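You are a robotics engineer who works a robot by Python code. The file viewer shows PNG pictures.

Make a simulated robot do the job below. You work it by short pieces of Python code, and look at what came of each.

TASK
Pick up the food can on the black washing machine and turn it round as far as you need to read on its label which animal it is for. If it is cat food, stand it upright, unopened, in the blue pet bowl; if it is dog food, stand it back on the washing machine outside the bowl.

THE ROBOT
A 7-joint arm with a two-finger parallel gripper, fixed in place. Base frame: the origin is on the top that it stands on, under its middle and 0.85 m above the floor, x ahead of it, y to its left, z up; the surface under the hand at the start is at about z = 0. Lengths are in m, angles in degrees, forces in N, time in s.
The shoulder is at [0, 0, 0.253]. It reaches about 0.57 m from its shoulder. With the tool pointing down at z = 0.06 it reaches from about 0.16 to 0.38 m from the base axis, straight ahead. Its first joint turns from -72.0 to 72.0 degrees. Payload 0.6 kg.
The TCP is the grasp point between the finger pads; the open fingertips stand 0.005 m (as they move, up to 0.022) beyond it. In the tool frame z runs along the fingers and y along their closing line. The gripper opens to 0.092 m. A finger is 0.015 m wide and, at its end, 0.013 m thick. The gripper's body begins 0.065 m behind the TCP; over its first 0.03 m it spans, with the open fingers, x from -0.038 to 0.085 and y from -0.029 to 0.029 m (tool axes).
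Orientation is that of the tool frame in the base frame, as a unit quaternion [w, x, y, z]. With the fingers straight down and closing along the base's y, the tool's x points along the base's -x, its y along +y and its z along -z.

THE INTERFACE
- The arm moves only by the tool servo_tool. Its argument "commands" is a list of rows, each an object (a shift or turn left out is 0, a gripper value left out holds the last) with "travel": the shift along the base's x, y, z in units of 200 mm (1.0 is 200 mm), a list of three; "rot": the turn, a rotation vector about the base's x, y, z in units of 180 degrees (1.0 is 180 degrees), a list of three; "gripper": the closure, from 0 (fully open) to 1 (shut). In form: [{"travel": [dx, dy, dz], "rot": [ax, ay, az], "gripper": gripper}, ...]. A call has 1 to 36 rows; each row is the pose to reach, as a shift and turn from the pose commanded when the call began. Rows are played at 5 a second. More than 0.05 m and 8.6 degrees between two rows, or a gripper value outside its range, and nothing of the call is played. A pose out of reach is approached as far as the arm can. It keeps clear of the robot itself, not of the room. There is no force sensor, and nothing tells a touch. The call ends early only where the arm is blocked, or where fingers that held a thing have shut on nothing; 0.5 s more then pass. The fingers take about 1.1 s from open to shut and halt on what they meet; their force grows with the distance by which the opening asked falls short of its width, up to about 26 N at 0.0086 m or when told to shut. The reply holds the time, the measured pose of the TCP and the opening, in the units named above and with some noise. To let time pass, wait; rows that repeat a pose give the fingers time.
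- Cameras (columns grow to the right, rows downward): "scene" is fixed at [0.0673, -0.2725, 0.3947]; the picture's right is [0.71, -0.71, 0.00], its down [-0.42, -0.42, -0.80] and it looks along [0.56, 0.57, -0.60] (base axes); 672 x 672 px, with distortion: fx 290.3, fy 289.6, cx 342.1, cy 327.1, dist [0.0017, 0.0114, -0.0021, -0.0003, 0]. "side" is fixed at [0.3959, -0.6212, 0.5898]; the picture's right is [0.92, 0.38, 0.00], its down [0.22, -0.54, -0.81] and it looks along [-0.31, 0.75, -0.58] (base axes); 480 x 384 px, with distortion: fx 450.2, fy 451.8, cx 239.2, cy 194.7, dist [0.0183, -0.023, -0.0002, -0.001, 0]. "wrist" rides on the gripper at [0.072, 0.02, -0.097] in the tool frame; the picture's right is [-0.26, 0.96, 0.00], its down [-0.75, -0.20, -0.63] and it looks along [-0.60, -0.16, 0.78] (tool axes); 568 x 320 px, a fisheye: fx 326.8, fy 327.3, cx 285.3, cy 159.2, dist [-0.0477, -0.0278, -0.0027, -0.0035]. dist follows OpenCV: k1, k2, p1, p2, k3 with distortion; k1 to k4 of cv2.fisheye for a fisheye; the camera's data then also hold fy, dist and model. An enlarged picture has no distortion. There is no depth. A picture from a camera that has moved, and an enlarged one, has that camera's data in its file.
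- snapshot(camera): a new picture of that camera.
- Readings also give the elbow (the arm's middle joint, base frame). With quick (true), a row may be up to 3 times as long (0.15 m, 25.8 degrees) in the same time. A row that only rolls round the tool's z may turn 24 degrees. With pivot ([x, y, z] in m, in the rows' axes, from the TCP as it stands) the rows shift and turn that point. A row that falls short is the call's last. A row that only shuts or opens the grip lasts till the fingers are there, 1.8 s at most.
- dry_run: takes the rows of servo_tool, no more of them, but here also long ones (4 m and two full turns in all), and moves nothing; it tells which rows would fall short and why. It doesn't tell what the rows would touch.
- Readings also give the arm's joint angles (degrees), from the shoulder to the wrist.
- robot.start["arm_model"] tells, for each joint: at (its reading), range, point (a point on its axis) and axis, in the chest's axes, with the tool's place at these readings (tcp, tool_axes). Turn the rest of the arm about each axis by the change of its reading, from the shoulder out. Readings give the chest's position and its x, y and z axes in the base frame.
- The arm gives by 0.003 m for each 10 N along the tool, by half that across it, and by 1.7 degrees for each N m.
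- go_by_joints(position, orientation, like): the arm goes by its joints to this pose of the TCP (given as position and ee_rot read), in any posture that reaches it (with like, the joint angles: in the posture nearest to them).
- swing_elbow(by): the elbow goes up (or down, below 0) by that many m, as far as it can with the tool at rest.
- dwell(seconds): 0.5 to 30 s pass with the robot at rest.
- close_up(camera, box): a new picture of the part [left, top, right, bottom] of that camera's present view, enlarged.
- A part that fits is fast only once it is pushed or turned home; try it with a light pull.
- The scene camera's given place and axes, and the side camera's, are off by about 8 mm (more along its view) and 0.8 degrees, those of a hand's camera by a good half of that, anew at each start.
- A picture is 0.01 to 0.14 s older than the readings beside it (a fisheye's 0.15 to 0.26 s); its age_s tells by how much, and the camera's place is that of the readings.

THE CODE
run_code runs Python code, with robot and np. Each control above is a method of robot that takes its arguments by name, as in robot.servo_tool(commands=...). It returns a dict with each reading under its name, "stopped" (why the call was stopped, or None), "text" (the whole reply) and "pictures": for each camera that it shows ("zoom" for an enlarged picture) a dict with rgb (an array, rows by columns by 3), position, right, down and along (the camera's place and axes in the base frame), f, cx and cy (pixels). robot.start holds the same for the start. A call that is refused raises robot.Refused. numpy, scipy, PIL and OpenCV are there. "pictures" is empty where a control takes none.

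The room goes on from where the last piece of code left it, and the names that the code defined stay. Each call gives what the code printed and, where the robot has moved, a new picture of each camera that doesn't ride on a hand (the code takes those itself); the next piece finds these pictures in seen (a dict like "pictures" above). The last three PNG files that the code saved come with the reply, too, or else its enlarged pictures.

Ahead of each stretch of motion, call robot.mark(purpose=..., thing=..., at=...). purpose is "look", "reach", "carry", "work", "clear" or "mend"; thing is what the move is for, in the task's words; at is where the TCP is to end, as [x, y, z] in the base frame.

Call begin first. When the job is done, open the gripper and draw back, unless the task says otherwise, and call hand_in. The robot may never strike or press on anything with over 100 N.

Request:
begin()

```text
The code runs in /workdir/runs/start0.
time: 0.0
position: [0.2012, 0.0272, 0.2496]
ee_rot: [0.0, 0.0, 1.0, 0.001]
finger_gap: 0.0916
joint angles: [-7.2, -3.1, 0.4, 102.6, -0.1, 80.5, 7.8]
elbow: [0.0091, 0.0025, 0.4443]
chest position: [0.0006, -0.0004, 0.2531]
chest axes: [[1.0, -0.0002, 0.0], [0.0002, 1.0, 0.0], [0.0, 0.0, 1.0]]
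at 0 s; pictures: scene, side
```

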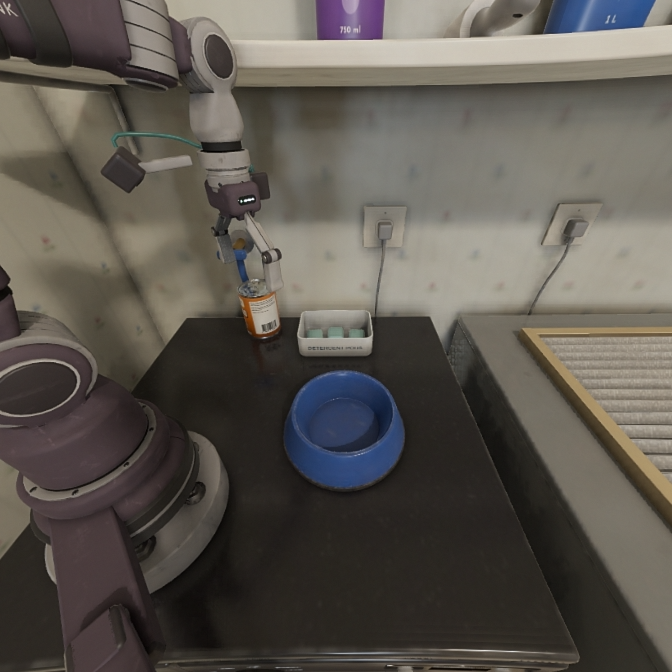

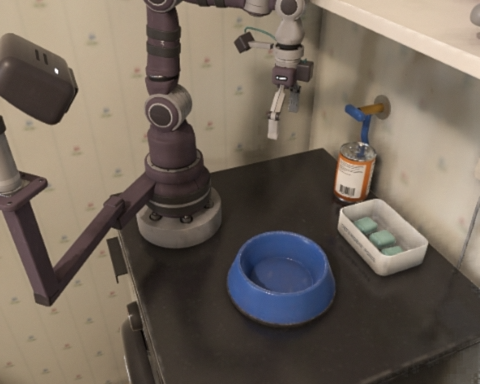

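```python
import json
from PIL import Image
s=robot.start
print({k:v for k,v in s.items() if k not in('pictures',)})
for k,p in s['pictures'].items():
    print(k,{a:b for a,b in p.items() if a!='rgb'})
def save(p,n):
    Image.fromarray(np.asarray(p['rgb']).astype(np.uint8)).save(n)
z1=robot.close_up(camera='scene',box=[205,245,317,357])['pictures']['zoom'];save(z1,'z1.png')
z2=robot.close_up(camera='side',box=[305,120,405,220])['pictures']['zoom'];save(z2,'z2.png')
w=robot.snapshot(camera='wrist')['pictures']['wrist'];save(w,'w.png')
for p in (z1,z2,w): print(p['rgb'].shape,{a:b for a,b in p.items() if a!='rgb'})
```

```text
{'stopped': None, 'text': 'time: 0.0\nposition: [0.2012, 0.0272, 0.2496]\nee_rot: [0.0, 0.0, 1.0, 0.001]\nfinger_gap: 0.0916\njoint angles: [-7.2, -3.1, 0.4, 102.6, -0.1, 80.5, 7.8]\nelbow: [0.0091, 0.0025, 0.4443]\nchest position: [0.0006, -0.0004, 0.2531]\nchest axes: [[1.0, -0.0002, 0.0], [0.0002, 1.0, 0.0], [0.0, 0.0, 1.0]]', 'time': 0.0, 'position': [0.2012, 0.0272, 0.2496], 'ee_rot': [0.0, 0.0, 1.0, 0.001], 'finger_gap': 0.0916, 'joint angles': [-7.2, -3.1, 0.4, 102.6, -0.1, 80.5, 7.8], 'elbow': [0.0091, 0.0025, 0.4443], 'chest position': [0.0006, -0.0004, 0.2531], 'chest axes': [[1.0, -0.0002, 0.0], [0.0002, 1.0, 0.0], [0.0, 0.0, 1.0]], 'arm_model': {'at': [-7.24, -3.11, 0.41, 102.57, -0.13, 80.53, 7.79], 'range': [[-69.0, 69.0], [-84.0, 118.0], [-147.0, 147.0], [2.0, 147.0], [-84.0, 84.0], [-115.0, 115.0], [-172.0, 172.0]], 'point': [[0.0, 0.0, -0.103], [0.0, 0.0, 0.0], [-0.0031, -0.0004, 0.0569], [0.0122, 0.0017, 0.191], [0.1555, 0.021, 0.1898], [0.2016, 0.0272, 0.182], [0.2016, 0.0272, 0.124]], 'axis': [[0.0, 0.0, -1.0], [-0.126, 0.992, 0.0], [-0.0538, -0.0068, 0.9985], [-0.1331, 0.9911, -0.0004], [-0.1629, -0.0223, -0.9864], [-0.1353, 0.9908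, 0.0], [0.0001, 0.0, -1.0]], 'slides': [False, False, False, False, False, False, False], 'tcp': [0.2016, 0.0272, -0.002], 'tool_axes': [[-1.0, 0.0002, -0.0001], [0.0002, 1.0, 0.0], [0.0001, 0.0, -1.0]]}}
scene {'position': array([ 0.0673, -0.2725,  0.3947]), 'right': array([ 0.7078, -0.7065,  0.    ]), 'down': array([-0.4242, -0.425 , -0.7996]), 'along': array([ 0.5649,  0.5659, -0.6005]), 'f': 290.3, 'cx': 342.1, 'cy': 327.1, 'fy': 289.6, 'dist': array([ 0.0017,  0.0114, -0.0021, -0.0003,  0.    ]), 'model': 'radial', 'age_s': 0.029}
wrist {'position': array([0.1297, 0.0473, 0.3481]), 'right': array([0.2622, 0.9651, 0.0018]), 'down': array([ 0.753 , -0.2057,  0.6251]), 'along': array([ 0.6036, -0.1625, -0.7806]), 'f': 326.8, 'cx': 285.3, 'cy': 159.2, 'fy': 327.3, 'dist': array([-0.0477, -0.0278, -0.0027, -0.0035]), 'model': 'fisheye', 'age_s': 0.188}
side {'position': array([ 0.3959, -0.6212,  0.5898]), 'right': array([0.9244, 0.3815, 0.    ]), 'down': array([ 0.2226, -0.5394, -0.8121]), 'along': array([-0.3098,  0.7507, -0.5836]), 'f': 450.2, 'cx': 239.2, 'cy': 194.7, 'fy': 451.8, 'dist': array([ 0.0183, -0.023 , -0.0002, -0.001 ,  0.    ]), 'model': 'radial', 'age_s': 0.028}
(672, 672, 3) {'position': array([ 0.0673, -0.2725,  0.3947]), 'right': array([ 0.7078, -0.7065,  0.    ]), 'down': array([-0.4242, -0.425 , -0.7996]), 'along': array([ 0.5649,  0.5659, -0.6005]), 'f': 1738.3, 'cx': 821.2, 'cy': 491.8, 'age_s': 0.029}
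(384, 480, 3) {'position': array([ 0.3959, -0.6212,  0.5898]), 'right': array([0.9244, 0.3815, 0.    ]), 'down': array([ 0.2226, -0.5394, -0.8121]), 'along': array([-0.3098,  0.7507, -0.5836]), 'f': 1735.3, 'cx': -206.2, 'cy': 286.5, 'age_s': 0.028}
(320, 568, 3) {'position': array([0.1297, 0.0473, 0.3481]), 'right': array([0.2622, 0.9651, 0.0018]), 'down': array([ 0.753 , -0.2057,  0.6251]), 'along': array([ 0.6036, -0.1625, -0.7806]), 'f': 326.8, 'cx': 285.3, 'cy': 159.2, 'fy': 327.3, 'dist': array([-0.0477, -0.0278, -0.0027, -0.0035]), 'model': 'fisheye', 'age_s': 0.188}
at 0 s; pictures: z1.png, z2.png, w.png
```

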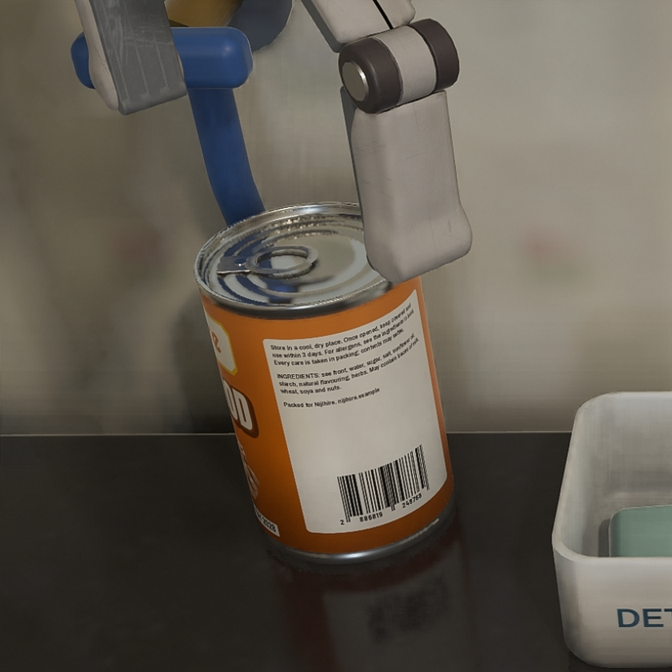

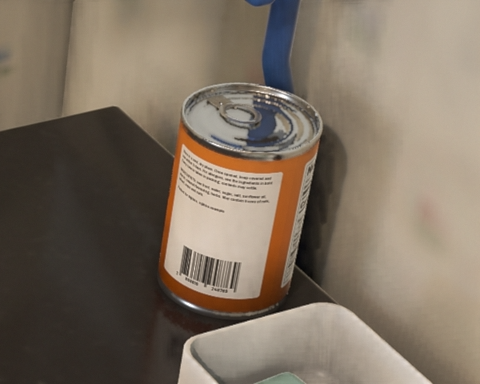

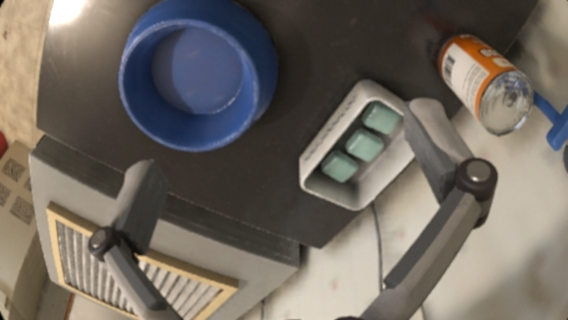

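```python
import cv2
from scipy.optimize import least_squares
from scipy.spatial.transform import Rotation as Rot
def Rm(p): return np.array([p['right'],p['down'],p['along']])
def ray(p,u,v):
    K=np.array([[p['f'],0,p['cx']],[0,p.get('fy',p['f']),p['cy']],[0,0,1.]])
    pt=np.array([[[u,v]]],float)
    if 'dist' not in p: x=[(u-p['cx'])/p['f'],(v-p['cy'])/p.get('fy',p['f'])]
    elif p['model']=='fisheye': x=cv2.fisheye.undistortPoints(pt,K,np.array(p['dist'],float))[0,0]
    else: x=cv2.undistortPoints(pt,K,np.array(p['dist'],float))[0,0]
    d=Rm(p).T@np.array([x[0],x[1],1.]); return np.array(p['position']),d/np.linalg.norm(d)
def proj(p,X):
    X=np.atleast_2d(X).astype(float); c=(X-p['position'])@Rm(p).T
    K=np.array([[p['f'],0,p['cx']],[0,p.get('fy',p['f']),p['cy']],[0,0,1.]])
    if 'dist' not in p: return c[:,:2]/c[:,2:]*[K[0,0],K[1,1]]+[p['cx'],p['cy']]
    if p['model']=='fisheye': return cv2.fisheye.projectPoints(c[None],np.zeros(3),np.zeros(3),K,np.array(p['dist'],float))[0][0]
    return cv2.projectPoints(c,np.zeros(3),np.zeros(3),K,np.array(p['dist'],float))[0][:,0]
def onz(p,u,v,z=0):
    o,d=ray(p,u,v); return o+d*(z-o[2])/d[2]
def tri(*obs):
    A=np.zeros((3,3));b=np.zeros(3);rs=[]
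    for p,u,v in obs:
        o,d=ray(p,u,v);M=np.eye(3)-np.outer(d,d);A+=M;b+=M@o;rs.append((o,M))
    X=np.linalg.solve(A,b);return X.round(4),[round(float(np.linalg.norm(M@(X-o))),4) for o,M in rs]
S=s['pictures']['scene'];D=s['pictures']['side']
print('can top',tri((z1,305,259),(z2,252,121),(w,506,102)))
print('can top',tri((z1,305,259),(z2,252,121)))
print('can bottom front',onz(z1,364,563),onz(z2,218,319))
print('machine corners',onz(S,187,318),onz(S,431,317),onz(S,578,658),onz(D,323,149),onz(w,320,248))
z3=robot.close_up(camera='scene',box=[270,355,420,505])['pictures']['zoom'];save(z3,'z3.png')
z4=robot.close_up(camera='side',box=[215,220,350,335])['pictures']['zoom'];save(z4,'z4.png')
z5=robot.close_up(camera='wrist',box=[400,15,568,160])['pictures']['zoom'];save(z5,'z5.png')
print(z5['rgb'].shape,{a:b for a,b in z5.items() if a!='rgb'})
```

```text
can top (array([0.3133, 0.238 , 0.0998]), [0.0079, 0.0073, 0.004])
can top (array([0.3135, 0.2282, 0.1058]), [0.0068, 0.0068])
can bottom front [0.29253411 0.18519072 0.        ] [0.31744028 0.20011058 0.        ]
machine corners [0.2047526  0.38248712 0.        ] [ 0.61604851 -0.02145676  0.        ] [ 0.24033607 -0.39434883  0.        ] [0.20740869 0.40931122 0.        ] [ 0.61506574 -0.01843003  0.        ]
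(568, 568, 3) {'position': array([0.1297, 0.0473, 0.3481]), 'right': array([0.2622, 0.9651, 0.0018]), 'down': array([ 0.753 , -0.2057,  0.6251]), 'along': array([ 0.6036, -0.1625, -0.7806]), 'f': 429.2, 'cx': -158.4, 'cy': 468.0, 'age_s': 0.188}
at 0 s; pictures: z3.png, z4.png, z5.png
```

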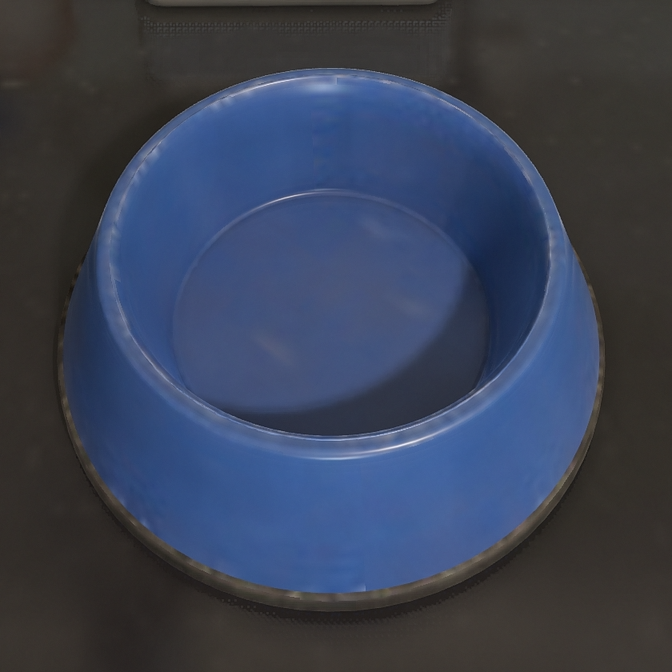

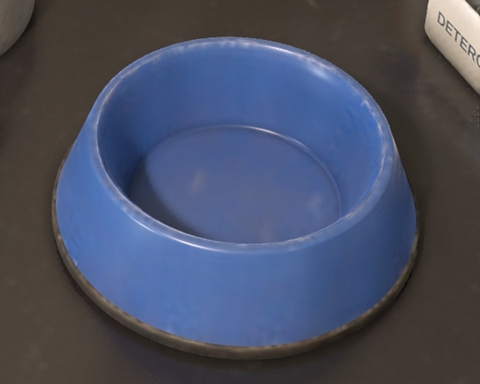

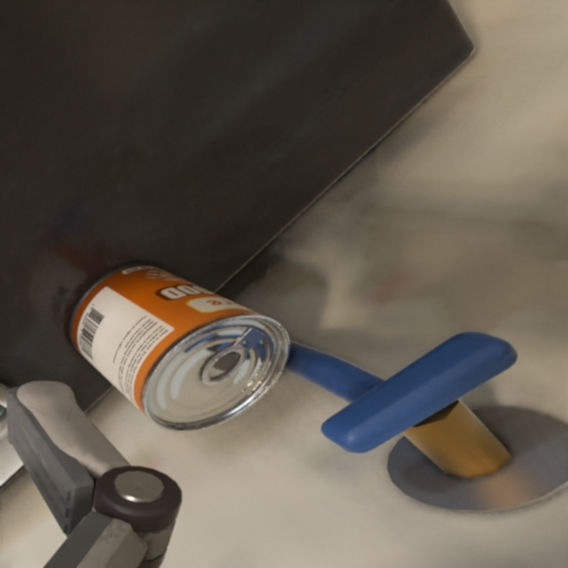

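```python
def grid(p,box,name,sc=4,step=20):
    im=np.asarray(p['rgb']).astype(np.uint8)[box[1]:box[3],box[0]:box[2]]
    im=cv2.resize(im,None,fx=sc,fy=sc,interpolation=cv2.INTER_CUBIC).copy()
    for u in range((box[0]//step+1)*step,box[2],step):
        x=int((u-box[0]+.5)*sc);cv2.line(im,(x,0),(x,8),(255,255,0),1);cv2.putText(im,str(u),(x-12,20),0,.38,(255,255,0),1)
        for v in range((box[1]//step+1)*step,box[3],step):
            y=int((v-box[1]+.5)*sc);cv2.circle(im,(x,y),1,(0,255,0),-1)
    for v in range((box[1]//step+1)*step,box[3],step):
        y=int((v-box[1]+.5)*sc);cv2.putText(im,str(v),(0,y+4),0,.38,(255,255,0),1)
    Image.fromarray(im).save(name)
grid(z1,[170,180,480,590],'a.png',2.5)
grid(z2,[140,60,340,340],'b.png',3.5)
grid(z5,[50,240,320,450],'c.png',3.5)
```

```text
at 0 s; pictures: a.png, b.png, c.png
```

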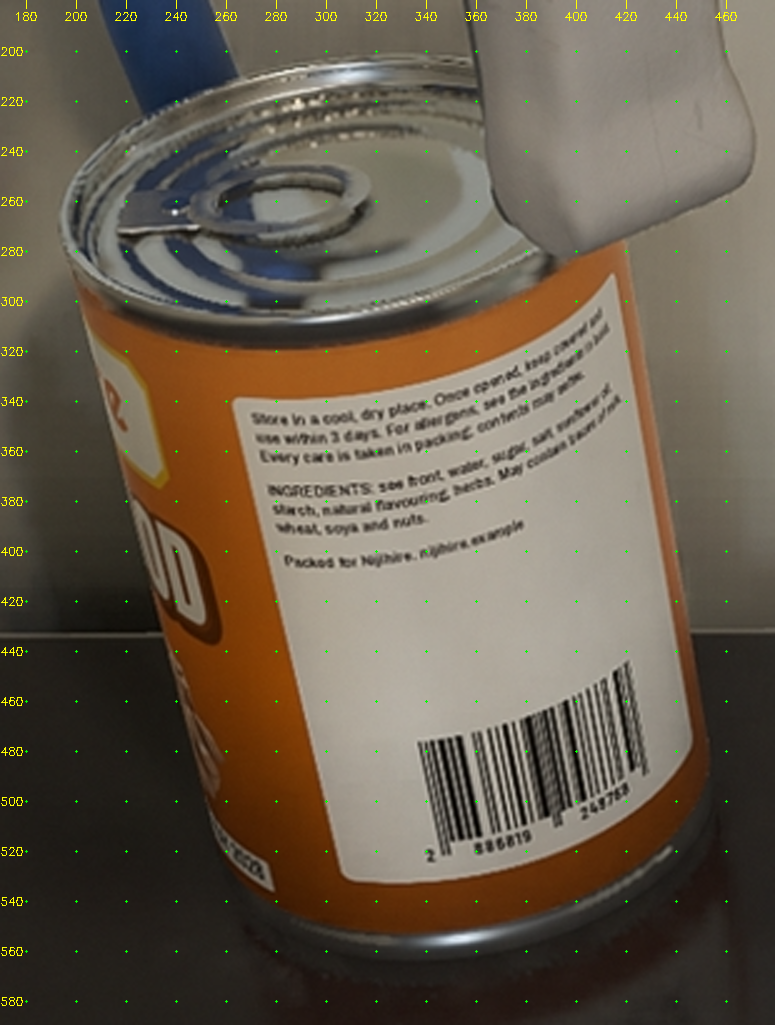

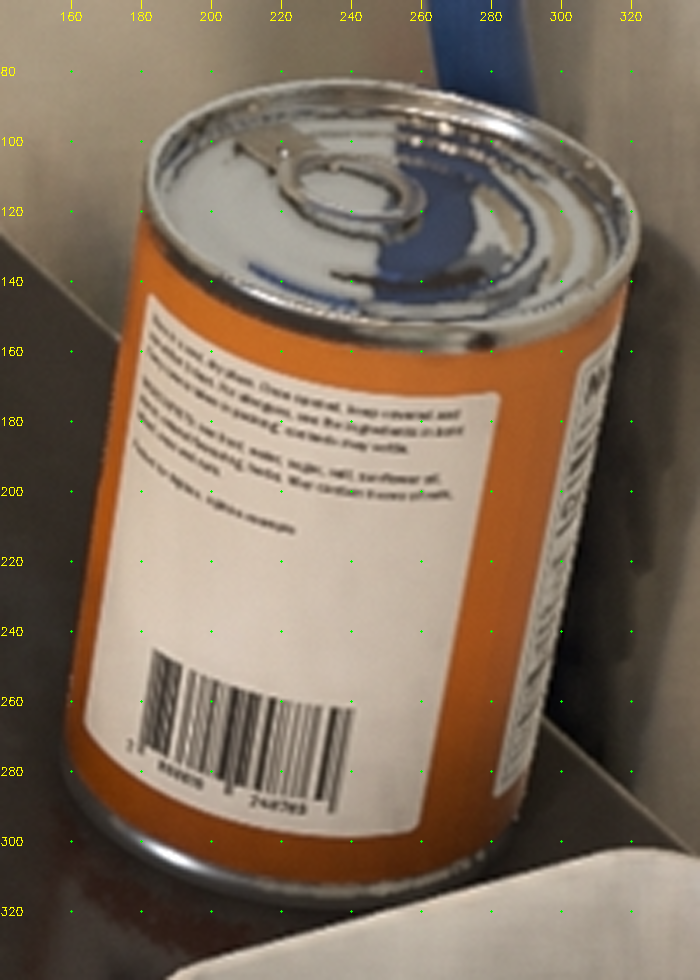

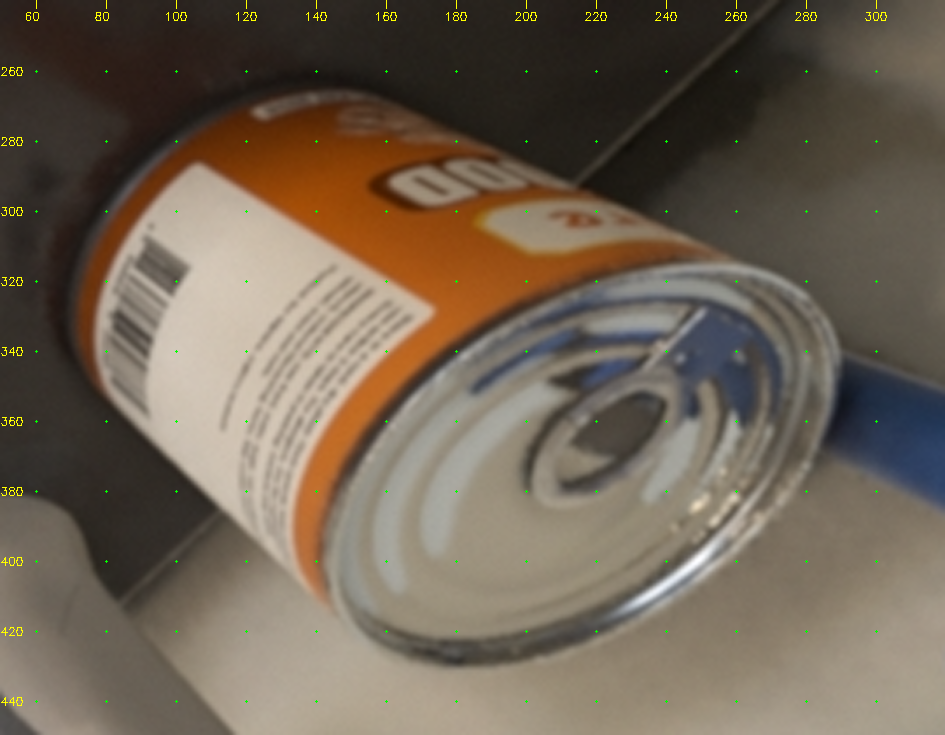

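```python
z6=robot.close_up(camera='wrist',box=[105,0,295,170])['pictures']['zoom'];grid(z6,[0,0,z6['rgb'].shape[1],z6['rgb'].shape[0]],'a.png',1.6,40)
z7=robot.close_up(camera='side',box=[220,0,400,150])['pictures']['zoom'];grid(z7,[0,0,480,384],'b.png',2.2,20)
z8=robot.close_up(camera='scene',box=[90,100,310,320])['pictures']['zoom'];grid(z8,[0,0,672,672],'c.png',1.5,40)
```

```text
at 0 s; pictures: a.png, b.png, c.png
```

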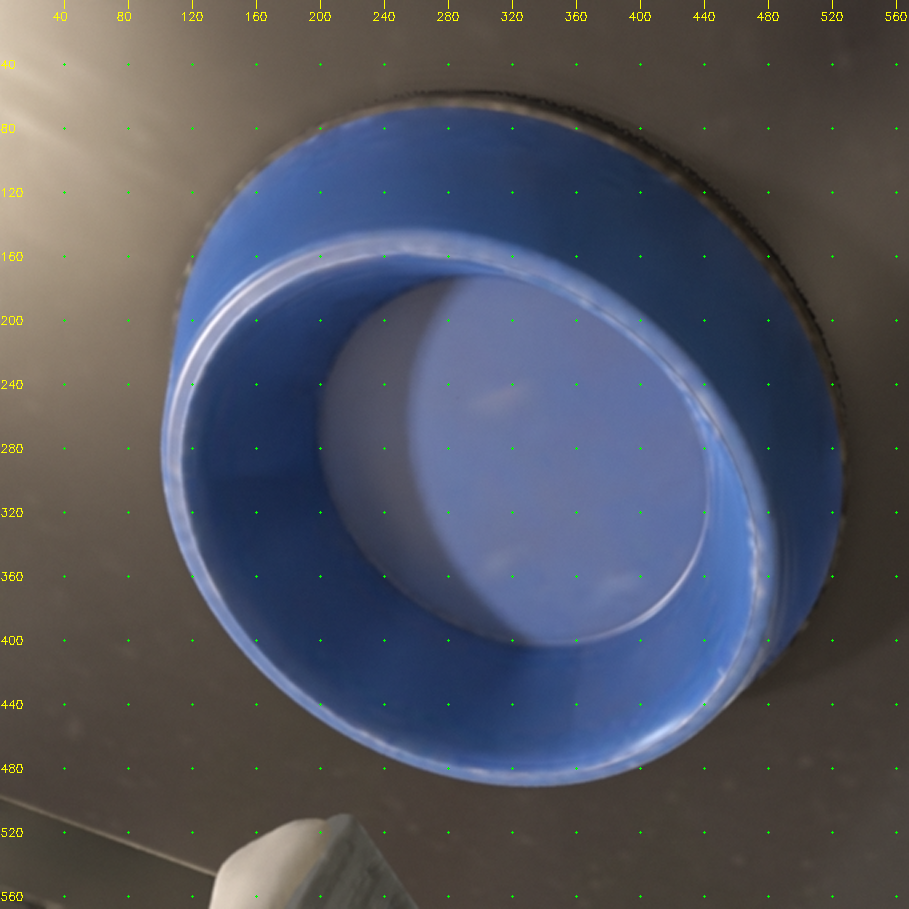

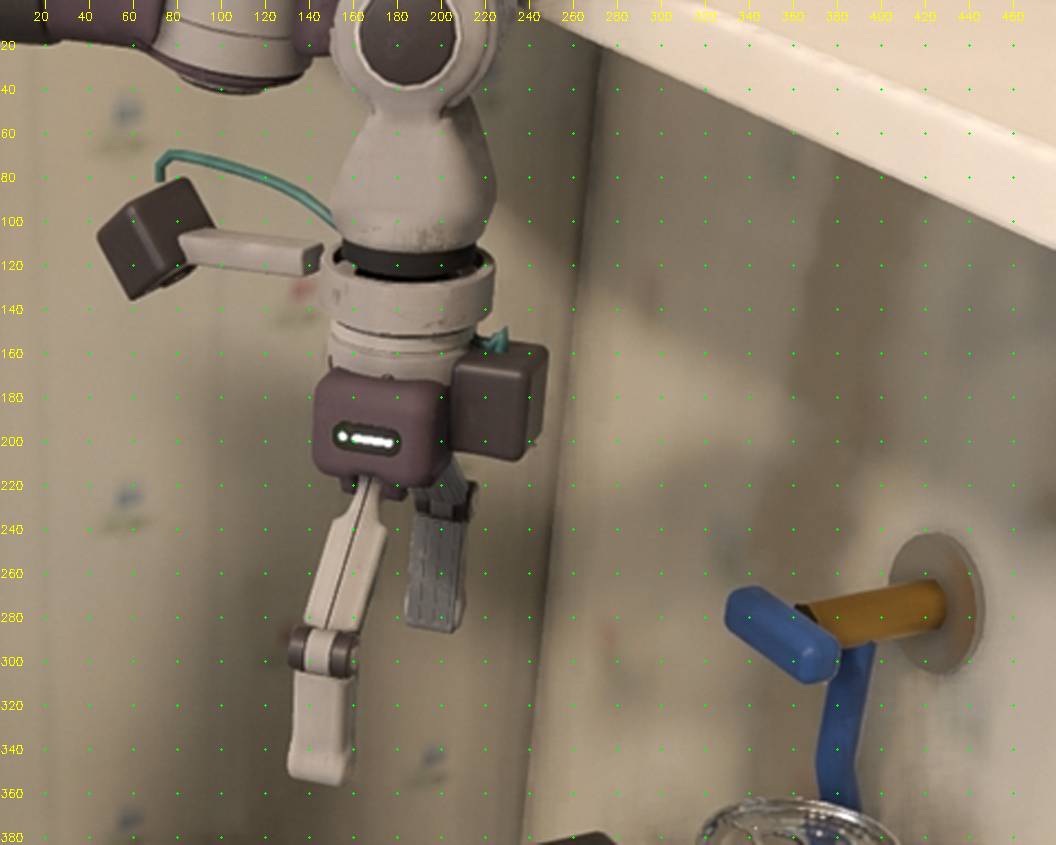

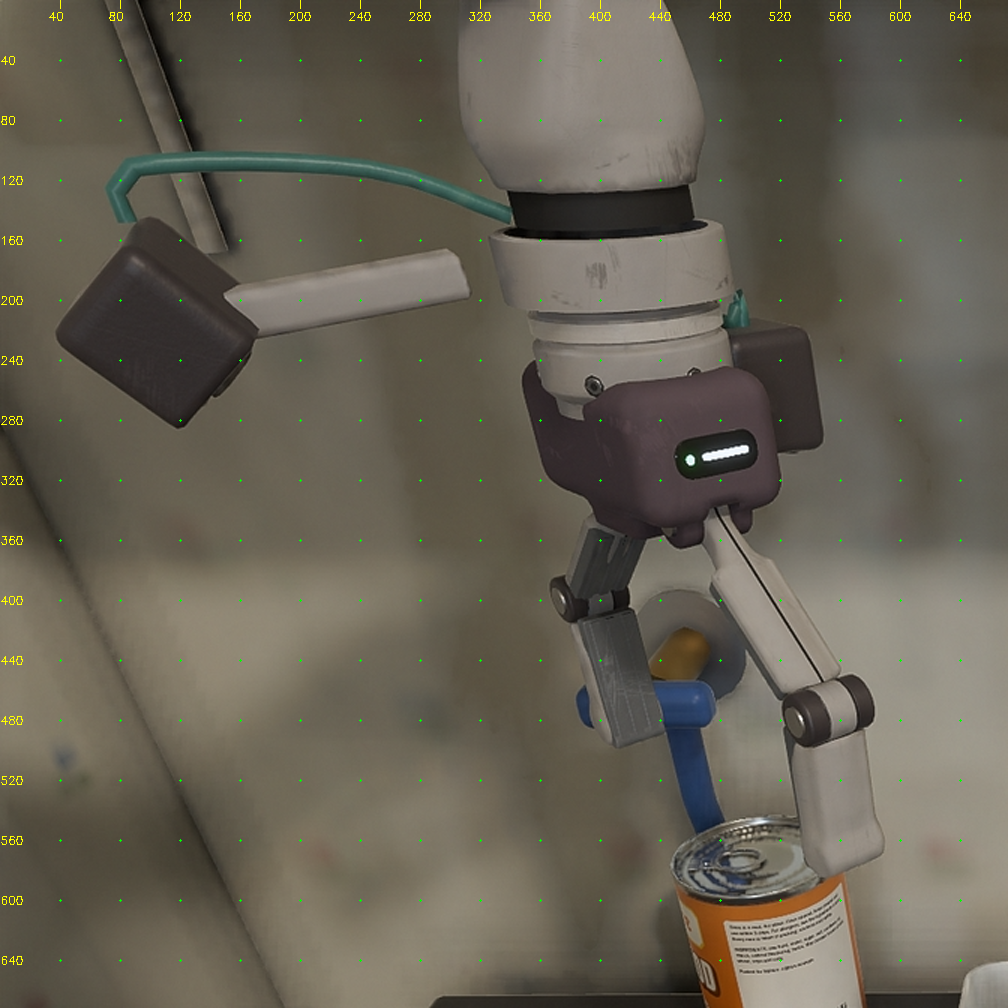

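```python
def adj(p,c):
    q=dict(p);R=Rot.from_rotvec(c[3:]).as_matrix()
    q['position']=np.array(p['position'])+c[:3]
    for k in('right','down','along'):q[k]=R@np.array(p[k])
    return q
def g(pts,box,sc): return [(box[0]+x/sc-.5,box[1]+y/sc-.5) for x,y in pts]
circ=[
 ('top',0,z1,g([(60,225),(75,180),(130,125),(240,78),(340,59),(420,56),(465,60),(75,268),(150,312),(280,326),(400,310),(500,275)],(170,180),2.5)),
 ('bot',0,z1,g([(300,947),(400,962),(500,955),(600,922),(680,865),(710,815)],(170,180),2.5)),
 ('top',1,z2,g([(143,185),(165,132),(240,92),(340,79),(440,88),(540,121),(610,175),(640,238),(620,290),(540,331),(440,336),(330,319),(220,275),(160,225)],(140,60),3.5)),
 ('bot',1,z2,g([(65,800),(110,855),(200,895),(300,908),(400,900),(470,868)],(140,60),3.5)),
 ('top',2,z5,g([(326,560),(345,480),(420,390),(520,320),(620,275),(720,262),(800,290),(840,360),(820,450),(740,545),(640,620),(540,660),(450,667),(365,640)],(50,240),3.5)),
 ('bot',2,z5,g([(70,310),(85,235),(130,170),(200,118),(270,90)],(50,240),3.5)),
 ('rim',0,z3,[(115,250),(135,182),(200,115),(320,80),(440,100),(520,165),(551,255),(525,345),(450,408),(330,437),(220,410),(145,345)]),
 ('rim',1,z4,[(98,130),(120,85),(170,52),(230,42),(300,55),(360,95),(383,150),(360,205),(310,235),(250,243),(180,230),(120,188)]),
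 ('rim',2,z6,g([(182,450),(205,360),(280,285),(400,254),(520,277),(630,340),(715,440),(752,560),(720,675),(640,745),(520,772),(400,745),(290,675),(210,565)],(0,0),1.6)),
 ('base',0,z3,[(63,380),(85,455),(150,535),(240,582),(330,593),(430,577),(520,520),(585,435),(600,350)]),
 ('base',1,z4,[(56,205),(70,260),(120,312),(180,338),(250,347),(320,334),(385,295),(415,240)]),
 ('base',2,z6,g([(195,265),(250,188),(350,125),(450,107),(560,123),(680,185),(780,285),(835,400),(840,520),(800,630)],(0,0),1.6)),
 ('floor',0,z3,[(172,325),(190,265),(245,212),(325,190),(410,208),(468,258),(491,325)]),
 ('floor',1,z4,[(130,185),(150,150),(190,129),(230,124),(280,135),(320,162),(341,205)]),
 ('floor',2,z6,g([(320,420),(345,335),(410,288),(335,510),(400,595),(480,635),(560,645),(650,615),(700,550),(710,480)],(0,0),1.6)),
]
ptsobs={
 'c1':[(0,S,187,318),(1,z2,115,105),(2,z5,474,48)],
 'c2':[(0,S,431,317),(2,w,320,248)],
 'lab1':[(0,z1,*g([(233,398)],(170,180),2.5)[0]),(1,z2,*g([(149,294)],(140,60),3.5)[0]),(2,z5,*g([(436,313)],(50,240),3.5)[0])],
 'bar1':[(0,z1,*g([(418,741)],(170,180),2.5)[0]),(1,z2,*g([(153,650)],(140,60),3.5)[0]),(2,z5,*g([(192,266)],(50,240),3.5)[0])],
 'bar2':[(0,z1,*g([(629,661)],(170,180),2.5)[0]),(1,z2,*g([(354,709)],(140,60),3.5)[0])],
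 'rivet':[(0,z1,*g([(175,212)],(170,180),2.5)[0]),(1,z2,*g([(284,153)],(140,60),3.5)[0]),(2,z5,*g([(680,357)],(50,240),3.5)[0])],
}
names=list(ptsobs)
tcp0=np.array([0.2016,0.0272,0.2503])
known=[(0,z8,423,495,tcp0+[0,.046,-.005],4),(1,z7,195,285,tcp0+[0,.046,-.005],2.5),(0,z8,566,577,tcp0+[0,-.057,-.005],8),(1,z7,143,354,tcp0+[0,-.057,-.005],4)]
def unpack(x):
    cams=x[:18].reshape(3,6);cx_,cy_,r,h,bx,by,rb,zb,rr,zr,rf,zf=x[18:30]
    C={'top':(cx_,cy_,r,h),'bot':(cx_,cy_,r,0.001),'rim':(bx,by,rr,zr),'base':(bx,by,rb,zb),'floor':(bx,by,rf,zf)}
    return cams,C,x[30:].reshape(-1,3)
def res(x):
    cams,C,P=unpack(x);r=[]
    for i in range(3):
        k=.55 if i==2 else 1
        r+=list(cams[i,:3]/(.006*k))+list(cams[i,3:]/np.radians(.55*k))
    for n,i,p,pts in circ:
        q=adj(p,cams[i]);a,b,rad,z=C[n]
        for u,v in pts:
            X=onz(q,u,v,z);r.append((np.hypot(X[0]-a,X[1]-b)-rad)/.0012)
    for n,X in zip(names,P):
        for i,p,u,v in ptsobs[n]:
            o,d=ray(adj(p,cams[i]),u,v);r+=list(np.cross(X-o,d)/(.003 if n[0]=='c' else .0008))
        if n[0]=='c': r.append(X[2]/.002)
        if n[:3] in('lab','bar'): r.append((np.hypot(X[0]-C['top'][0],X[1]-C['top'][1])-C['top'][2]+.0008)/.0008)
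    for i,p,u,v,X,sg in known: r+=list((proj(adj(p,cams[i]),X)[0]-[u,v])/sg)
    r.append((C['base'][3]-.005)/.002)
    return np.array(r)
x0=np.r_[np.zeros(18),.31,.23,.034,.1,.31,-.06,.09,.005,.07,.05,.055,.01,np.concatenate([tri(*[(p,u,v) for i,p,u,v in ptsobs[n]])[0] for n in names])]
f=least_squares(res,x0,loss='soft_l1');cams,C,P=unpack(f.x)
np.set_printoptions(precision=4,suppress=True)
print(cams[:,:3],np.degrees(cams[:,3:]));print({k:np.round(v,4) for k,v in C.items()});print(dict(zip(names,P)));print(np.sqrt(np.mean(f.fun**2)),f.fun[-9:])
print('sd',np.sqrt(np.diag(np.linalg.inv(f.jac.T@f.jac)))[18:30])
A=lambda p,i:adj(p,cams[i])
print('tap R end',tri((A(z8,0),472,468),(A(z7,1),372,300),(A(z5,2),340,432)))
print('tap L end',tri((A(z8,0),388,470),(A(z7,1),337,275),(A(z5,2),502,351)))
print('tap wall',tri((A(z8,0),457,433),(A(z7,1),423,273),(A(z5,2),483,457)))
```

```text
[[-0.0104 -0.0043  0.0072]
 [-0.0084  0.0039 -0.0026]
 [ 0.0079 -0.0015 -0.0096]] [[ 0.3566  0.1006 -0.2039]
 [-0.3309 -0.4006  0.1149]
 [-0.1298 -0.1577  0.2412]]
{'top': array([0.3068, 0.226 , 0.0377, 0.1094]), 'bot': array([0.3068, 0.226 , 0.0377, 0.001 ]), 'rim': array([ 0.2483, -0.0876,  0.0703,  0.0553]), 'base': array([ 0.2483, -0.0876,  0.0923,  0.0085]), 'floor': array([ 0.2483, -0.0876,  0.0549,  0.0103])}
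{'c1': array([ 0.2   ,  0.4005, -0.0003]), 'c2': array([ 0.6163, -0.0188, -0.0005]), 'lab1': array([0.2756, 0.206 , 0.097 ]), 'bar1': array([0.2861, 0.1954, 0.0397]), 'bar2': array([0.3187, 0.1911, 0.0398]), 'rivet': array([0.2882, 0.2387, 0.1072])}
0.5812987828028668 [-0.0538 -0.0157 -0.1123  0.3485 -0.1251  0.3984  0.2946  0.3825  1.7609]
sd [0.0017 0.0024 0.0004 0.0006 0.0016 0.0025 0.0006 0.0019 0.0005 0.0015
 0.0005 0.0016]
tap R end (array([0.301 , 0.2333, 0.1801]), [0.0019, 0.0007, 0.002])
tap L end (array([0.2668, 0.2713, 0.1805]), [0.0017, 0.0014, 0.003])
tap wall (array([0.3304, 0.3012, 0.1795]), [0.0014, 0.0003, 0.0014])
at 0 s; pictures: none, as the robot has not moved
```

```python
Sa,Da,wa=A(S,0),A(D,1),A(w,2)
def T(a,b):
    X,e=tri((A(z8,0),a[0]/1.5,a[1]/1.5),(A(z7,1),b[0]/2.2,b[1]/2.2)); d=X-tcp0; return np.array([-d[0],d[1],-d[2]]),e
print('knuckle near',T((828,708),(323,651)))
print('link root near',T((720,508),(368,478)))
print('cam lowest',T((181,428),(133,300)))
print('cam outer',T((56,333),(97,237)))
print('cam top',T((148,217),(186,178)))
print('box outer low',T((822,445),(522,460)))
print('box outer top',T((808,328),(532,360)))
# pod box
print('pod box rim corners',tri((Sa,298,335),(Da,340,209),(wa,362,80)),tri((Sa,373,335),(Da,385,263),(wa,300,168)),tri((Sa,303,311),(Da,379,198)),tri((Sa,369,311),(Da,428,243),(wa,358,210)))
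# shelf front lower edge: a line along (1,-1,0)
n=np.array([1,1,0])/2**.5
def line2(obs):
    M=[];b=[]
    for p,u,v in obs:
        o,d=ray(p,u,v);o2=np.array([o@n,o[2]]);d2=np.array([d@n,d[2]]);nn=np.array([-d2[1],d2[0]]);nn/=np.linalg.norm(nn);M.append(nn);b.append(nn@o2)
    return np.linalg.lstsq(np.array(M),np.array(b),rcond=None)[0]
print('shelf front lower edge (dist along n, z)',line2([(Sa,300,68),(Sa,400,67),(A(z7,1),273,20),(A(z7,1),478,112)]),'wall',.632/2**.5)
z9=robot.close_up(camera='side',box=[300,80,440,290])['pictures']['zoom'];save(z9,'a.png')
z10=robot.close_up(camera='scene',box=[150,0,450,300])['pictures']['zoom'];save(z10,'b.png')
```

```text
knuckle near (array([-0.0004, -0.0593, -0.0357]), [0.0002, 0.0002])
link root near (array([-0.0004, -0.0284, -0.0718]), [0.0002, 0.0002])
cam lowest (array([ 0.0833,  0.0114, -0.0952]), [0.0001, 0.0001])
cam outer (array([ 0.0952,  0.0133, -0.1114]), [0.0006, 0.0006])
cam top (array([ 0.0727,  0.0234, -0.1269]), [0.0002, 0.0002])
box outer low (array([-0.0374, -0.0125, -0.0762]), [0.0003, 0.0003])
box outer top (array([-0.0376, -0.0126, -0.1019]), [0.0015, 0.0015])
pod box rim corners (array([0.2994, 0.0888, 0.053 ]), [0.0082, 0.0074, 0.0146]) (array([ 0.4067, -0.0044,  0.0381]), [0.0136, 0.0026, 0.0133]) (array([0.3705, 0.1584, 0.0517]), [0.0002, 0.0002]) (array([0.4707, 0.0567, 0.0513]), [0.0013, 0.0007, 0.0008])
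shelf front lower edge (dist along n, z) [0.1897 0.4305] wall 0.446891485709898
at 0 s; pictures: a.png, b.png
```

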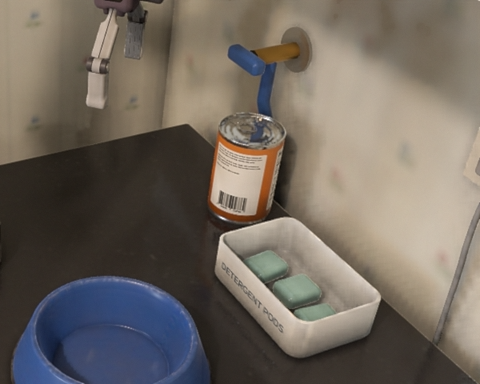

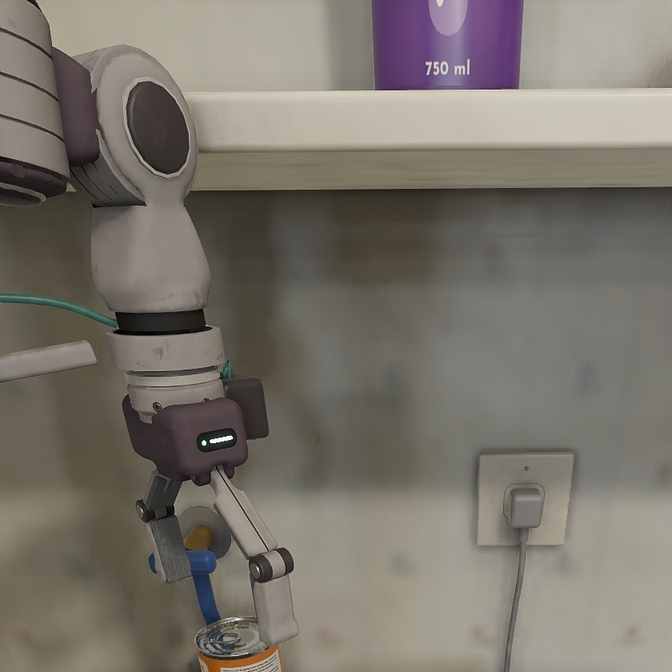

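```python
am=s['arm_model'];q0=np.array(am['at']);PT=np.array(am['point']);AX=np.array(am['axis']);AX/=np.linalg.norm(AX,axis=1)[:,None];RG=np.array(am['range']);CH=np.array([0,0,.253])
def fk(q):
    R=np.eye(3);t=np.zeros(3);pts=[]
    for i in range(7):
        pts.append(R@PT[i]+t+CH)
        Ri=Rot.from_rotvec(AX[i]*np.radians(q[i]-q0[i])).as_matrix()
        t=t+R@(PT[i]-Ri@PT[i]);R=R@Ri
    return R@np.array(am['tcp'])+t+CH,R@np.array(am['tool_axes']).T,np.array(pts)
R0=Rot.from_matrix(np.diag([-1.,1,-1]))
def ori(h,t): return Rot.from_euler('z',h,degrees=True)*Rot.from_euler('y',-t,degrees=True)*R0
def ik(p,R,qi):
    def r(q):
        X,M,pts=fk(q);return np.r_[(X-p)*1000,np.degrees((Rot.from_matrix(M)*R.inv()).as_rotvec())*3,(q-qi)*.004,(0.45-pts[3][2])*2]
    f=least_squares(r,np.clip(qi,RG[:,0]+.1,RG[:,1]-.1),bounds=(RG[:,0],RG[:,1]));return f.x,np.linalg.norm(f.fun[:6])
can=np.array([.3068,.226]);bowl=np.array([.2483,-.0876])
for h,t in[(40,55),(45,55),(55,55),(65,55),(55,60)]:
    q,e=ik(np.r_[can,.078],ori(h,t),q0);print('can',h,t,q.round(0),round(e,2),fk(q)[2][[3,5]].round(3).tolist())
for h,t in[(0,55),(-30,55),(-50,55),(-70,55),(-90,55)]:
  for z in(.17,.088):
    q,e=ik(np.r_[bowl,z],ori(h,t),q0);print('bowl',h,t,z,q.round(0),round(e,2),fk(q)[2][[3,5]].round(3).tolist())
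for u,v in[(273,20),(400,77),(478,112)]: X=onz(A(z7,1),u,v,.43);print(X,X@n)
print('box rim',[onz(Sa,u,v,.052).round(3) for u,v in[(297,337),(373,337),(301,310),(370,310)]])
def rows_from(poses,p_start,R_start):
    out=[]
    for p,R,gp in poses:
        r={'travel':[float(a) for a in (np.array(p)-p_start)/.2],'rot':[float(a) for a in (R*R_start.inv()).as_rotvec()/np.pi]}
        if gp is not None:r['gripper']=float(gp)
        out.append(r)
    return out
pc=np.array([.2014,.0272,.250]);Rc=R0
Rg=ori(50,55);zg=Rg.apply([0,0,1]);G=np.r_[can,.078]
r=robot.dry_run(commands=rows_from([(G-.07*zg,Rg,0),(G,Rg,0),(G+[-.04,-.045,.025],Rg,0),([.27,.06,.16],ori(0,55),0),(np.r_[bowl,.16],ori(-70,55),0),(np.r_[bowl,.088],ori(-70,55),0)],pc,Rc));print(r)
```

```text
can 40 55 [-28.  49.   6. 115.  -6. -39. -12.] 0.0 [[0.14, 0.076, 0.36], [0.191, 0.129, 0.184]]
can 45 55 [-23.  50.   6. 114. -16. -36. -24.] 0.0 [[0.147, 0.064, 0.357], [0.2, 0.119, 0.184]]
can 55 55 [-14.  53.   7. 110. -29. -26. -42.] 0.0 [[0.16, 0.042, 0.35], [0.22, 0.103, 0.184]]
can 65 55 [ -8.  56.   8. 103. -37. -13. -52.] 0.0 [[0.169, 0.026, 0.34], [0.243, 0.089, 0.184]]
can 55 60 [-12.  57.   6. 111. -37. -32. -49.] 0.0 [[0.167, 0.037, 0.338], [0.215, 0.095, 0.17]]
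bowl 0 55 0.17 [ 69.  10.  15. 147. -41.  -8. -51.] 13.45 [[0.025, -0.049, 0.436], [0.109, -0.102, 0.283]]
bowl 0 55 0.088 [ 69.  50.  11. 147. -50. -33. -87.] 6.45 [[0.061, -0.148, 0.357], [0.101, -0.095, 0.192]]
bowl -30 55 0.17 [-69.  10. -70. 147.  18. -13.  32.] 23.07 [[0.035, 0.031, 0.439], [0.146, -0.01, 0.291]]
bowl -30 55 0.088 [-58.  71. -55. 147.   1. -46.  75.] 17.13 [[0.114, 0.146, 0.301], [0.137, -0.007, 0.189]]
bowl -50 55 0.17 [-24.  15.   0. 146.  52.  -1.  66.] 0.0 [[0.066, 0.029, 0.43], [0.151, 0.028, 0.276]]
bowl -50 55 0.088 [-32.  48.  -8. 142.  50. -18.  90.] 0.0 [[0.135, 0.08, 0.363], [0.151, 0.028, 0.194]]
bowl -70 55 0.17 [-31.  26.  -6. 127.  58.  21.  71.] 0.0 [[0.09, 0.052, 0.413], [0.197, 0.054, 0.276]]
bowl -70 55 0.088 [-32.  50.  -7. 125.  50.  10.  90.] 0.0 [[0.137, 0.082, 0.359], [0.197, 0.054, 0.194]]
bowl -90 55 0.17 [-34.  39. -15. 105.  61.  42.  70.] 0.0 [[0.117, 0.073, 0.386], [0.248, 0.063, 0.276]]
bowl -90 55 0.088 [-30.  56. -10. 103.  52.  34.  88.] 0.0 [[0.149, 0.083, 0.339], [0.248, 0.063, 0.194]]
[0.2462 0.0222 0.43  ] 0.18980384268739559
[ 0.3248 -0.0545  0.43  ] 0.19109459505637633
[ 0.3635 -0.0923  0.43  ] 0.1917371015878123
box rim [array([0.304, 0.095, 0.052]), array([ 0.407, -0.01 ,  0.052]), array([0.369, 0.164, 0.052]), array([0.475, 0.056, 0.052])]
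{'stopped': None, 'text': 'would fall short: row 4, 5, 6 (row 4: joint 4 at its end (1 is at the shoulder); short by 0.077 m and 29.0 degrees; another posture of the arm reaches the last pose)', 'would fall short': 'row 4, 5, 6 (row 4: joint 4 at its end (1 is at the shoulder); short by 0.077 m and 29.0 degrees; another posture of the arm reaches the last pose)', 'pictures': {}}
at 0 s; pictures: scene, side
```

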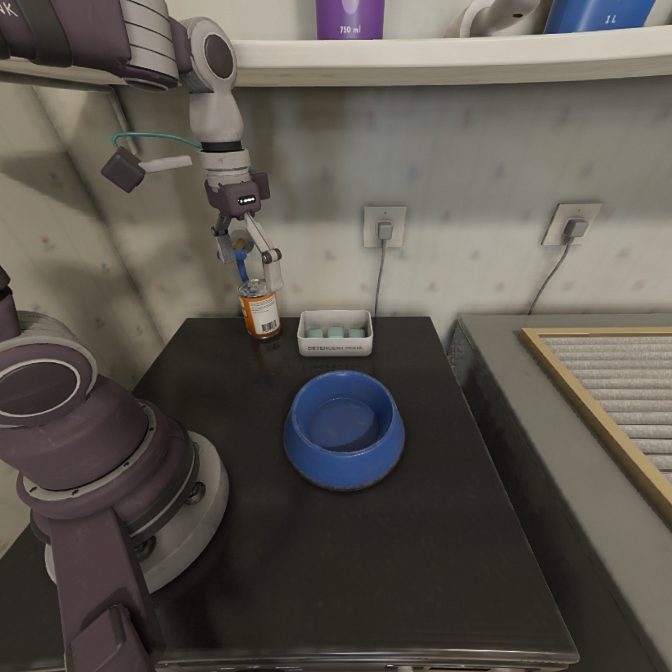

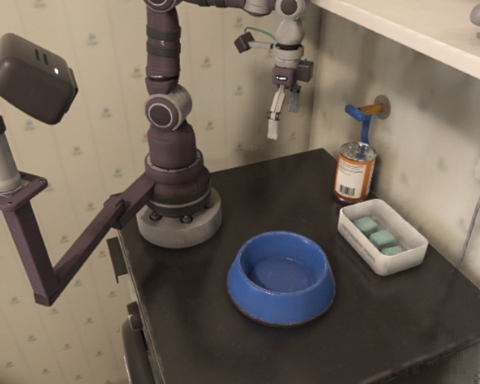

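```python
H0,TI,L=50,50,.184
Rg=ori(H0,TI);zg=Rg.apply([0,0,1]);G=np.r_[can,.080]+.003*zg
PRE=G-.07*zg
def ease(N): t=np.arange(1,N+1)/N; return .5-.5*np.cos(np.pi*t)
def bez(P,t):
    P=[np.array(p,float) for p in P]
    while len(P)>1:P=[a+(b-a)*t for a,b in zip(P,P[1:])]
    return P[0]
W0=pc+[0,0,L];W1=PRE-L*zg
app=[]
for t in ease(15):
    R=ori(H0*t,TI*t);W=bez([W0,[.185,.035,.33],W1],t);app.append((W+L*R.apply([0,0,1]),R,0))
def check(poses,q,p,R):
    for P_,R_,_ in poses:
        q,e=ik(P_,R_,q);pts=fk(q)[2]
        print(np.round(P_,3),'step',round(np.linalg.norm(P_-p),3),round(np.degrees((R_*R.inv()).magnitude()),1),q.round(0),round(e,1),'wrist n,z',round(pts[5]@n,3),round(pts[5][2],3));p,R=P_,R_
    return q
q=check(app,q0,pc,R0)
print(robot.dry_run(commands=rows_from(app+[(G,Rg,0)],pc,R0))['text'])
H1=-70
def carry(G,N=26):
    Wa=G-L*zg;Wb=np.r_[bowl,.165]-L*ori(H1,TI).apply([0,0,1]);out=[]
    for k in range(1,N+1):
        u=k/N
        a=min(1,u/.55);a=.5-.5*np.cos(np.pi*a)
        b=np.clip((u-.14)/.86,0,1);b=.5-.5*np.cos(np.pi*b)
        W=bez([Wa,Wa+[0,0,.03],Wa+[-.035,-.04,.06],Wb],a);R=ori(H0+(H1-H0)*b,TI)
        out.append((W+L*R.apply([0,0,1]),R,None))
    return out
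car=carry(G,28);q=check([(G,Rg,0)]+car,q,PRE,Rg)
print(robot.dry_run(commands=rows_from(app[1::2]+[(PRE,Rg,0),(G,Rg,0)]+car[1::2]+[(np.r_[bowl,.088],ori(H1,TI),0)],pc,R0))['text'])
```

```text
[0.203 0.027 0.248] step 0.003 0.8 [ -7.  -3.   1. 104.   0.  79.   7.] 0.0 wrist n,z 0.162 0.432
[0.207 0.028 0.241] step 0.008 2.3 [ -7.  -3.   1. 106.   1.  75.   5.] 0.0 wrist n,z 0.161 0.425
[0.214 0.03  0.231] step 0.012 3.7 [ -7.  -3.   1. 109.   1.  70.   3.] 0.0 wrist n,z 0.161 0.414
[0.223 0.035 0.218] step 0.016 4.9 [ -7.  -3.   1. 113.   0.  62.   1.] 0.0 wrist n,z 0.161 0.4
[0.233 0.042 0.203] step 0.019 6.0 [ -8.  -2.   2. 117.  -1.  52.  -2.] 0.0 wrist n,z 0.161 0.383
[0.244 0.053 0.188] step 0.022 6.8 [ -8.  -0.   2. 122.  -3.  42.  -5.] 0.0 wrist n,z 0.162 0.364
[0.254 0.068 0.174] step 0.023 7.2 [ -9.   2.   3. 125.  -5.  30.  -8.] 0.0 wrist n,z 0.163 0.344
[0.263 0.086 0.161] step 0.024 7.4 [ -9.   6.   3. 128.  -7.  19. -11.] 0.0 wrist n,z 0.166 0.324
[0.27  0.107 0.15 ] step 0.024 7.2 [-10.  10.   4. 130. -10.   8. -15.] 0.0 wrist n,z 0.169 0.304
[0.274 0.127 0.141] step 0.023 6.8 [-10.  15.   5. 131. -12.  -1. -19.] 0.0 wrist n,z 0.173 0.287
[0.276 0.147 0.134] step 0.021 6.0 [-10.  19.   6. 132. -15.  -9. -24.] 0.0 wrist n,z 0.176 0.271
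[0.276 0.163 0.129] step 0.017 4.9 [-11.  24.   7. 131. -18. -15. -28.] 0.0 wrist n,z 0.18 0.258
[0.275 0.176 0.126] step 0.013 3.7 [-11.  27.   7. 131. -21. -19. -31.] 0.0 wrist n,z 0.183 0.249
[0.274 0.184 0.124] step 0.008 2.3 [-11.  29.   7. 131. -23. -22. -33.] 0.0 wrist n,z 0.185 0.243
[0.274 0.187 0.123] step 0.003 0.8 [-12.  30.   7. 130. -24. -22. -34.] 0.0 wrist n,z 0.185 0.241
every row is in reach
[0.308 0.228 0.078] step 0.07 0.0 [-20.  49.   7. 110. -17. -23. -28.] 0.0 wrist n,z 0.239 0.196
[0.308 0.228 0.079] step 0.001 0.0 [-21.  49.   5. 110. -18. -23. -27.] 0.0 wrist n,z 0.239 0.197
[0.308 0.228 0.082] step 0.003 0.0 [-22.  48.   4. 110. -19. -23. -27.] 0.0 wrist n,z 0.238 0.2
[0.307 0.227 0.086] step 0.005 0.0 [-22.  46.   3. 111. -19. -23. -26.] 0.0 wrist n,z 0.237 0.205
[0.306 0.225 0.092] step 0.006 0.0 [-23.  44.   2. 112. -20. -22. -26.] 0.0 wrist n,z 0.235 0.211
[0.305 0.221 0.099] step 0.009 0.6 [-23.  42.   2. 114. -20. -22. -25.] 0.0 wrist n,z 0.231 0.218
[0.304 0.213 0.108] step 0.011 1.6 [-23.  39.   1. 117. -19. -21. -24.] 0.0 wrist n,z 0.225 0.226
[0.305 0.201 0.116] step 0.014 2.6 [-22.  35.   1. 120. -18. -22. -22.] 0.0 wrist n,z 0.217 0.235
[0.306 0.186 0.125] step 0.017 3.5 [-21.  32.  -0. 123. -17. -21. -20.] 0.0 wrist n,z 0.208 0.244
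[0.31  0.169 0.134] step 0.02 4.4 [-21.  28.  -1. 125. -15. -21. -17.] 0.0 wrist n,z 0.199 0.252
[0.315 0.149 0.142] step 0.022 5.2 [-20.  25.  -2. 127. -12. -21. -13.] 0.0 wrist n,z 0.191 0.261
[0.322 0.127 0.149] step 0.024 5.9 [-19.  22.  -3. 128.  -9. -20.  -8.] 0.0 wrist n,z 0.184 0.268
[0.329 0.104 0.156] step 0.024 6.5 [-19.  20.  -4. 129.  -5. -18.  -3.] 0.0 wrist n,z 0.179 0.274
[0.335 0.082 0.16 ] step 0.024 7.0 [-19.  19.  -5. 129.   0. -17.   2.] 0.0 wrist n,z 0.176 0.279
[0.339 0.06  0.163] step 0.023 7.4 [-20.  18.  -6. 128.   6. -16.   9.] 0.0 wrist n,z 0.174 0.282
[0.341 0.039 0.165] step 0.021 7.7 [-21.  18.  -6. 128.  13. -14.  16.] 0.0 wrist n,z 0.173 0.283
[0.339 0.02  0.165] step 0.019 7.8 [-22.  19.  -6. 128.  20. -12.  24.] 0.0 wrist n,z 0.173 0.283
[0.334 0.001 0.165] step 0.019 7.8 [-24.  19.  -6. 128.  26.  -9.  31.] 0.0 wrist n,z 0.173 0.283
[ 0.327 -0.016  0.165] step 0.019 7.7 [-25.  20.  -6. 127.  31.  -6.  38.] 0.0 wrist n,z 0.173 0.283
[ 0.318 -0.032  0.165] step 0.018 7.4 [-26.  21.  -6. 127.  36.  -2.  44.] 0.0 wrist n,z 0.173 0.283
[ 0.308 -0.046  0.165] step 0.017 7.0 [-27.  21.  -6. 127.  40.   2.  49.] 0.0 wrist n,z 0.173 0.283
[ 0.297 -0.058  0.165] step 0.016 6.5 [-27.  22.  -6. 127.  43.   6.  54.] 0.0 wrist n,z 0.173 0.283
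[ 0.286 -0.067  0.165] step 0.014 5.9 [-28.  22.  -6. 127.  46.  10.  57.] 0.0 wrist n,z 0.173 0.283
[ 0.275 -0.074  0.165] step 0.013 5.1 [-28.  23.  -6. 127.  48.  13.  61.] 0.0 wrist n,z 0.173 0.283
[ 0.266 -0.08   0.165] step 0.011 4.3 [-28.  23.  -6. 127.  50.  16.  63.] 0.0 wrist n,z 0.173 0.283
[ 0.259 -0.083  0.165] step 0.008 3.4 [-28.  23.  -6. 127.  51.  19.  66.] 0.0 wrist n,z 0.173 0.283
[ 0.253 -0.086  0.165] step 0.006 2.5 [-28.  23.  -6. 126.  52.  20.  67.] 0.0 wrist n,z 0.173 0.283
[ 0.249 -0.087  0.165] step 0.004 1.5 [-28.  23.  -6. 126.  53.  21.  68.] 0.0 wrist n,z 0.173 0.283
[ 0.248 -0.088  0.165] step 0.001 0.5 [-28.  23.  -6. 126.  53.  22.  68.] 0.0 wrist n,z 0.173 0.283
every row is in reach
at 0 s; pictures: scene, side
```

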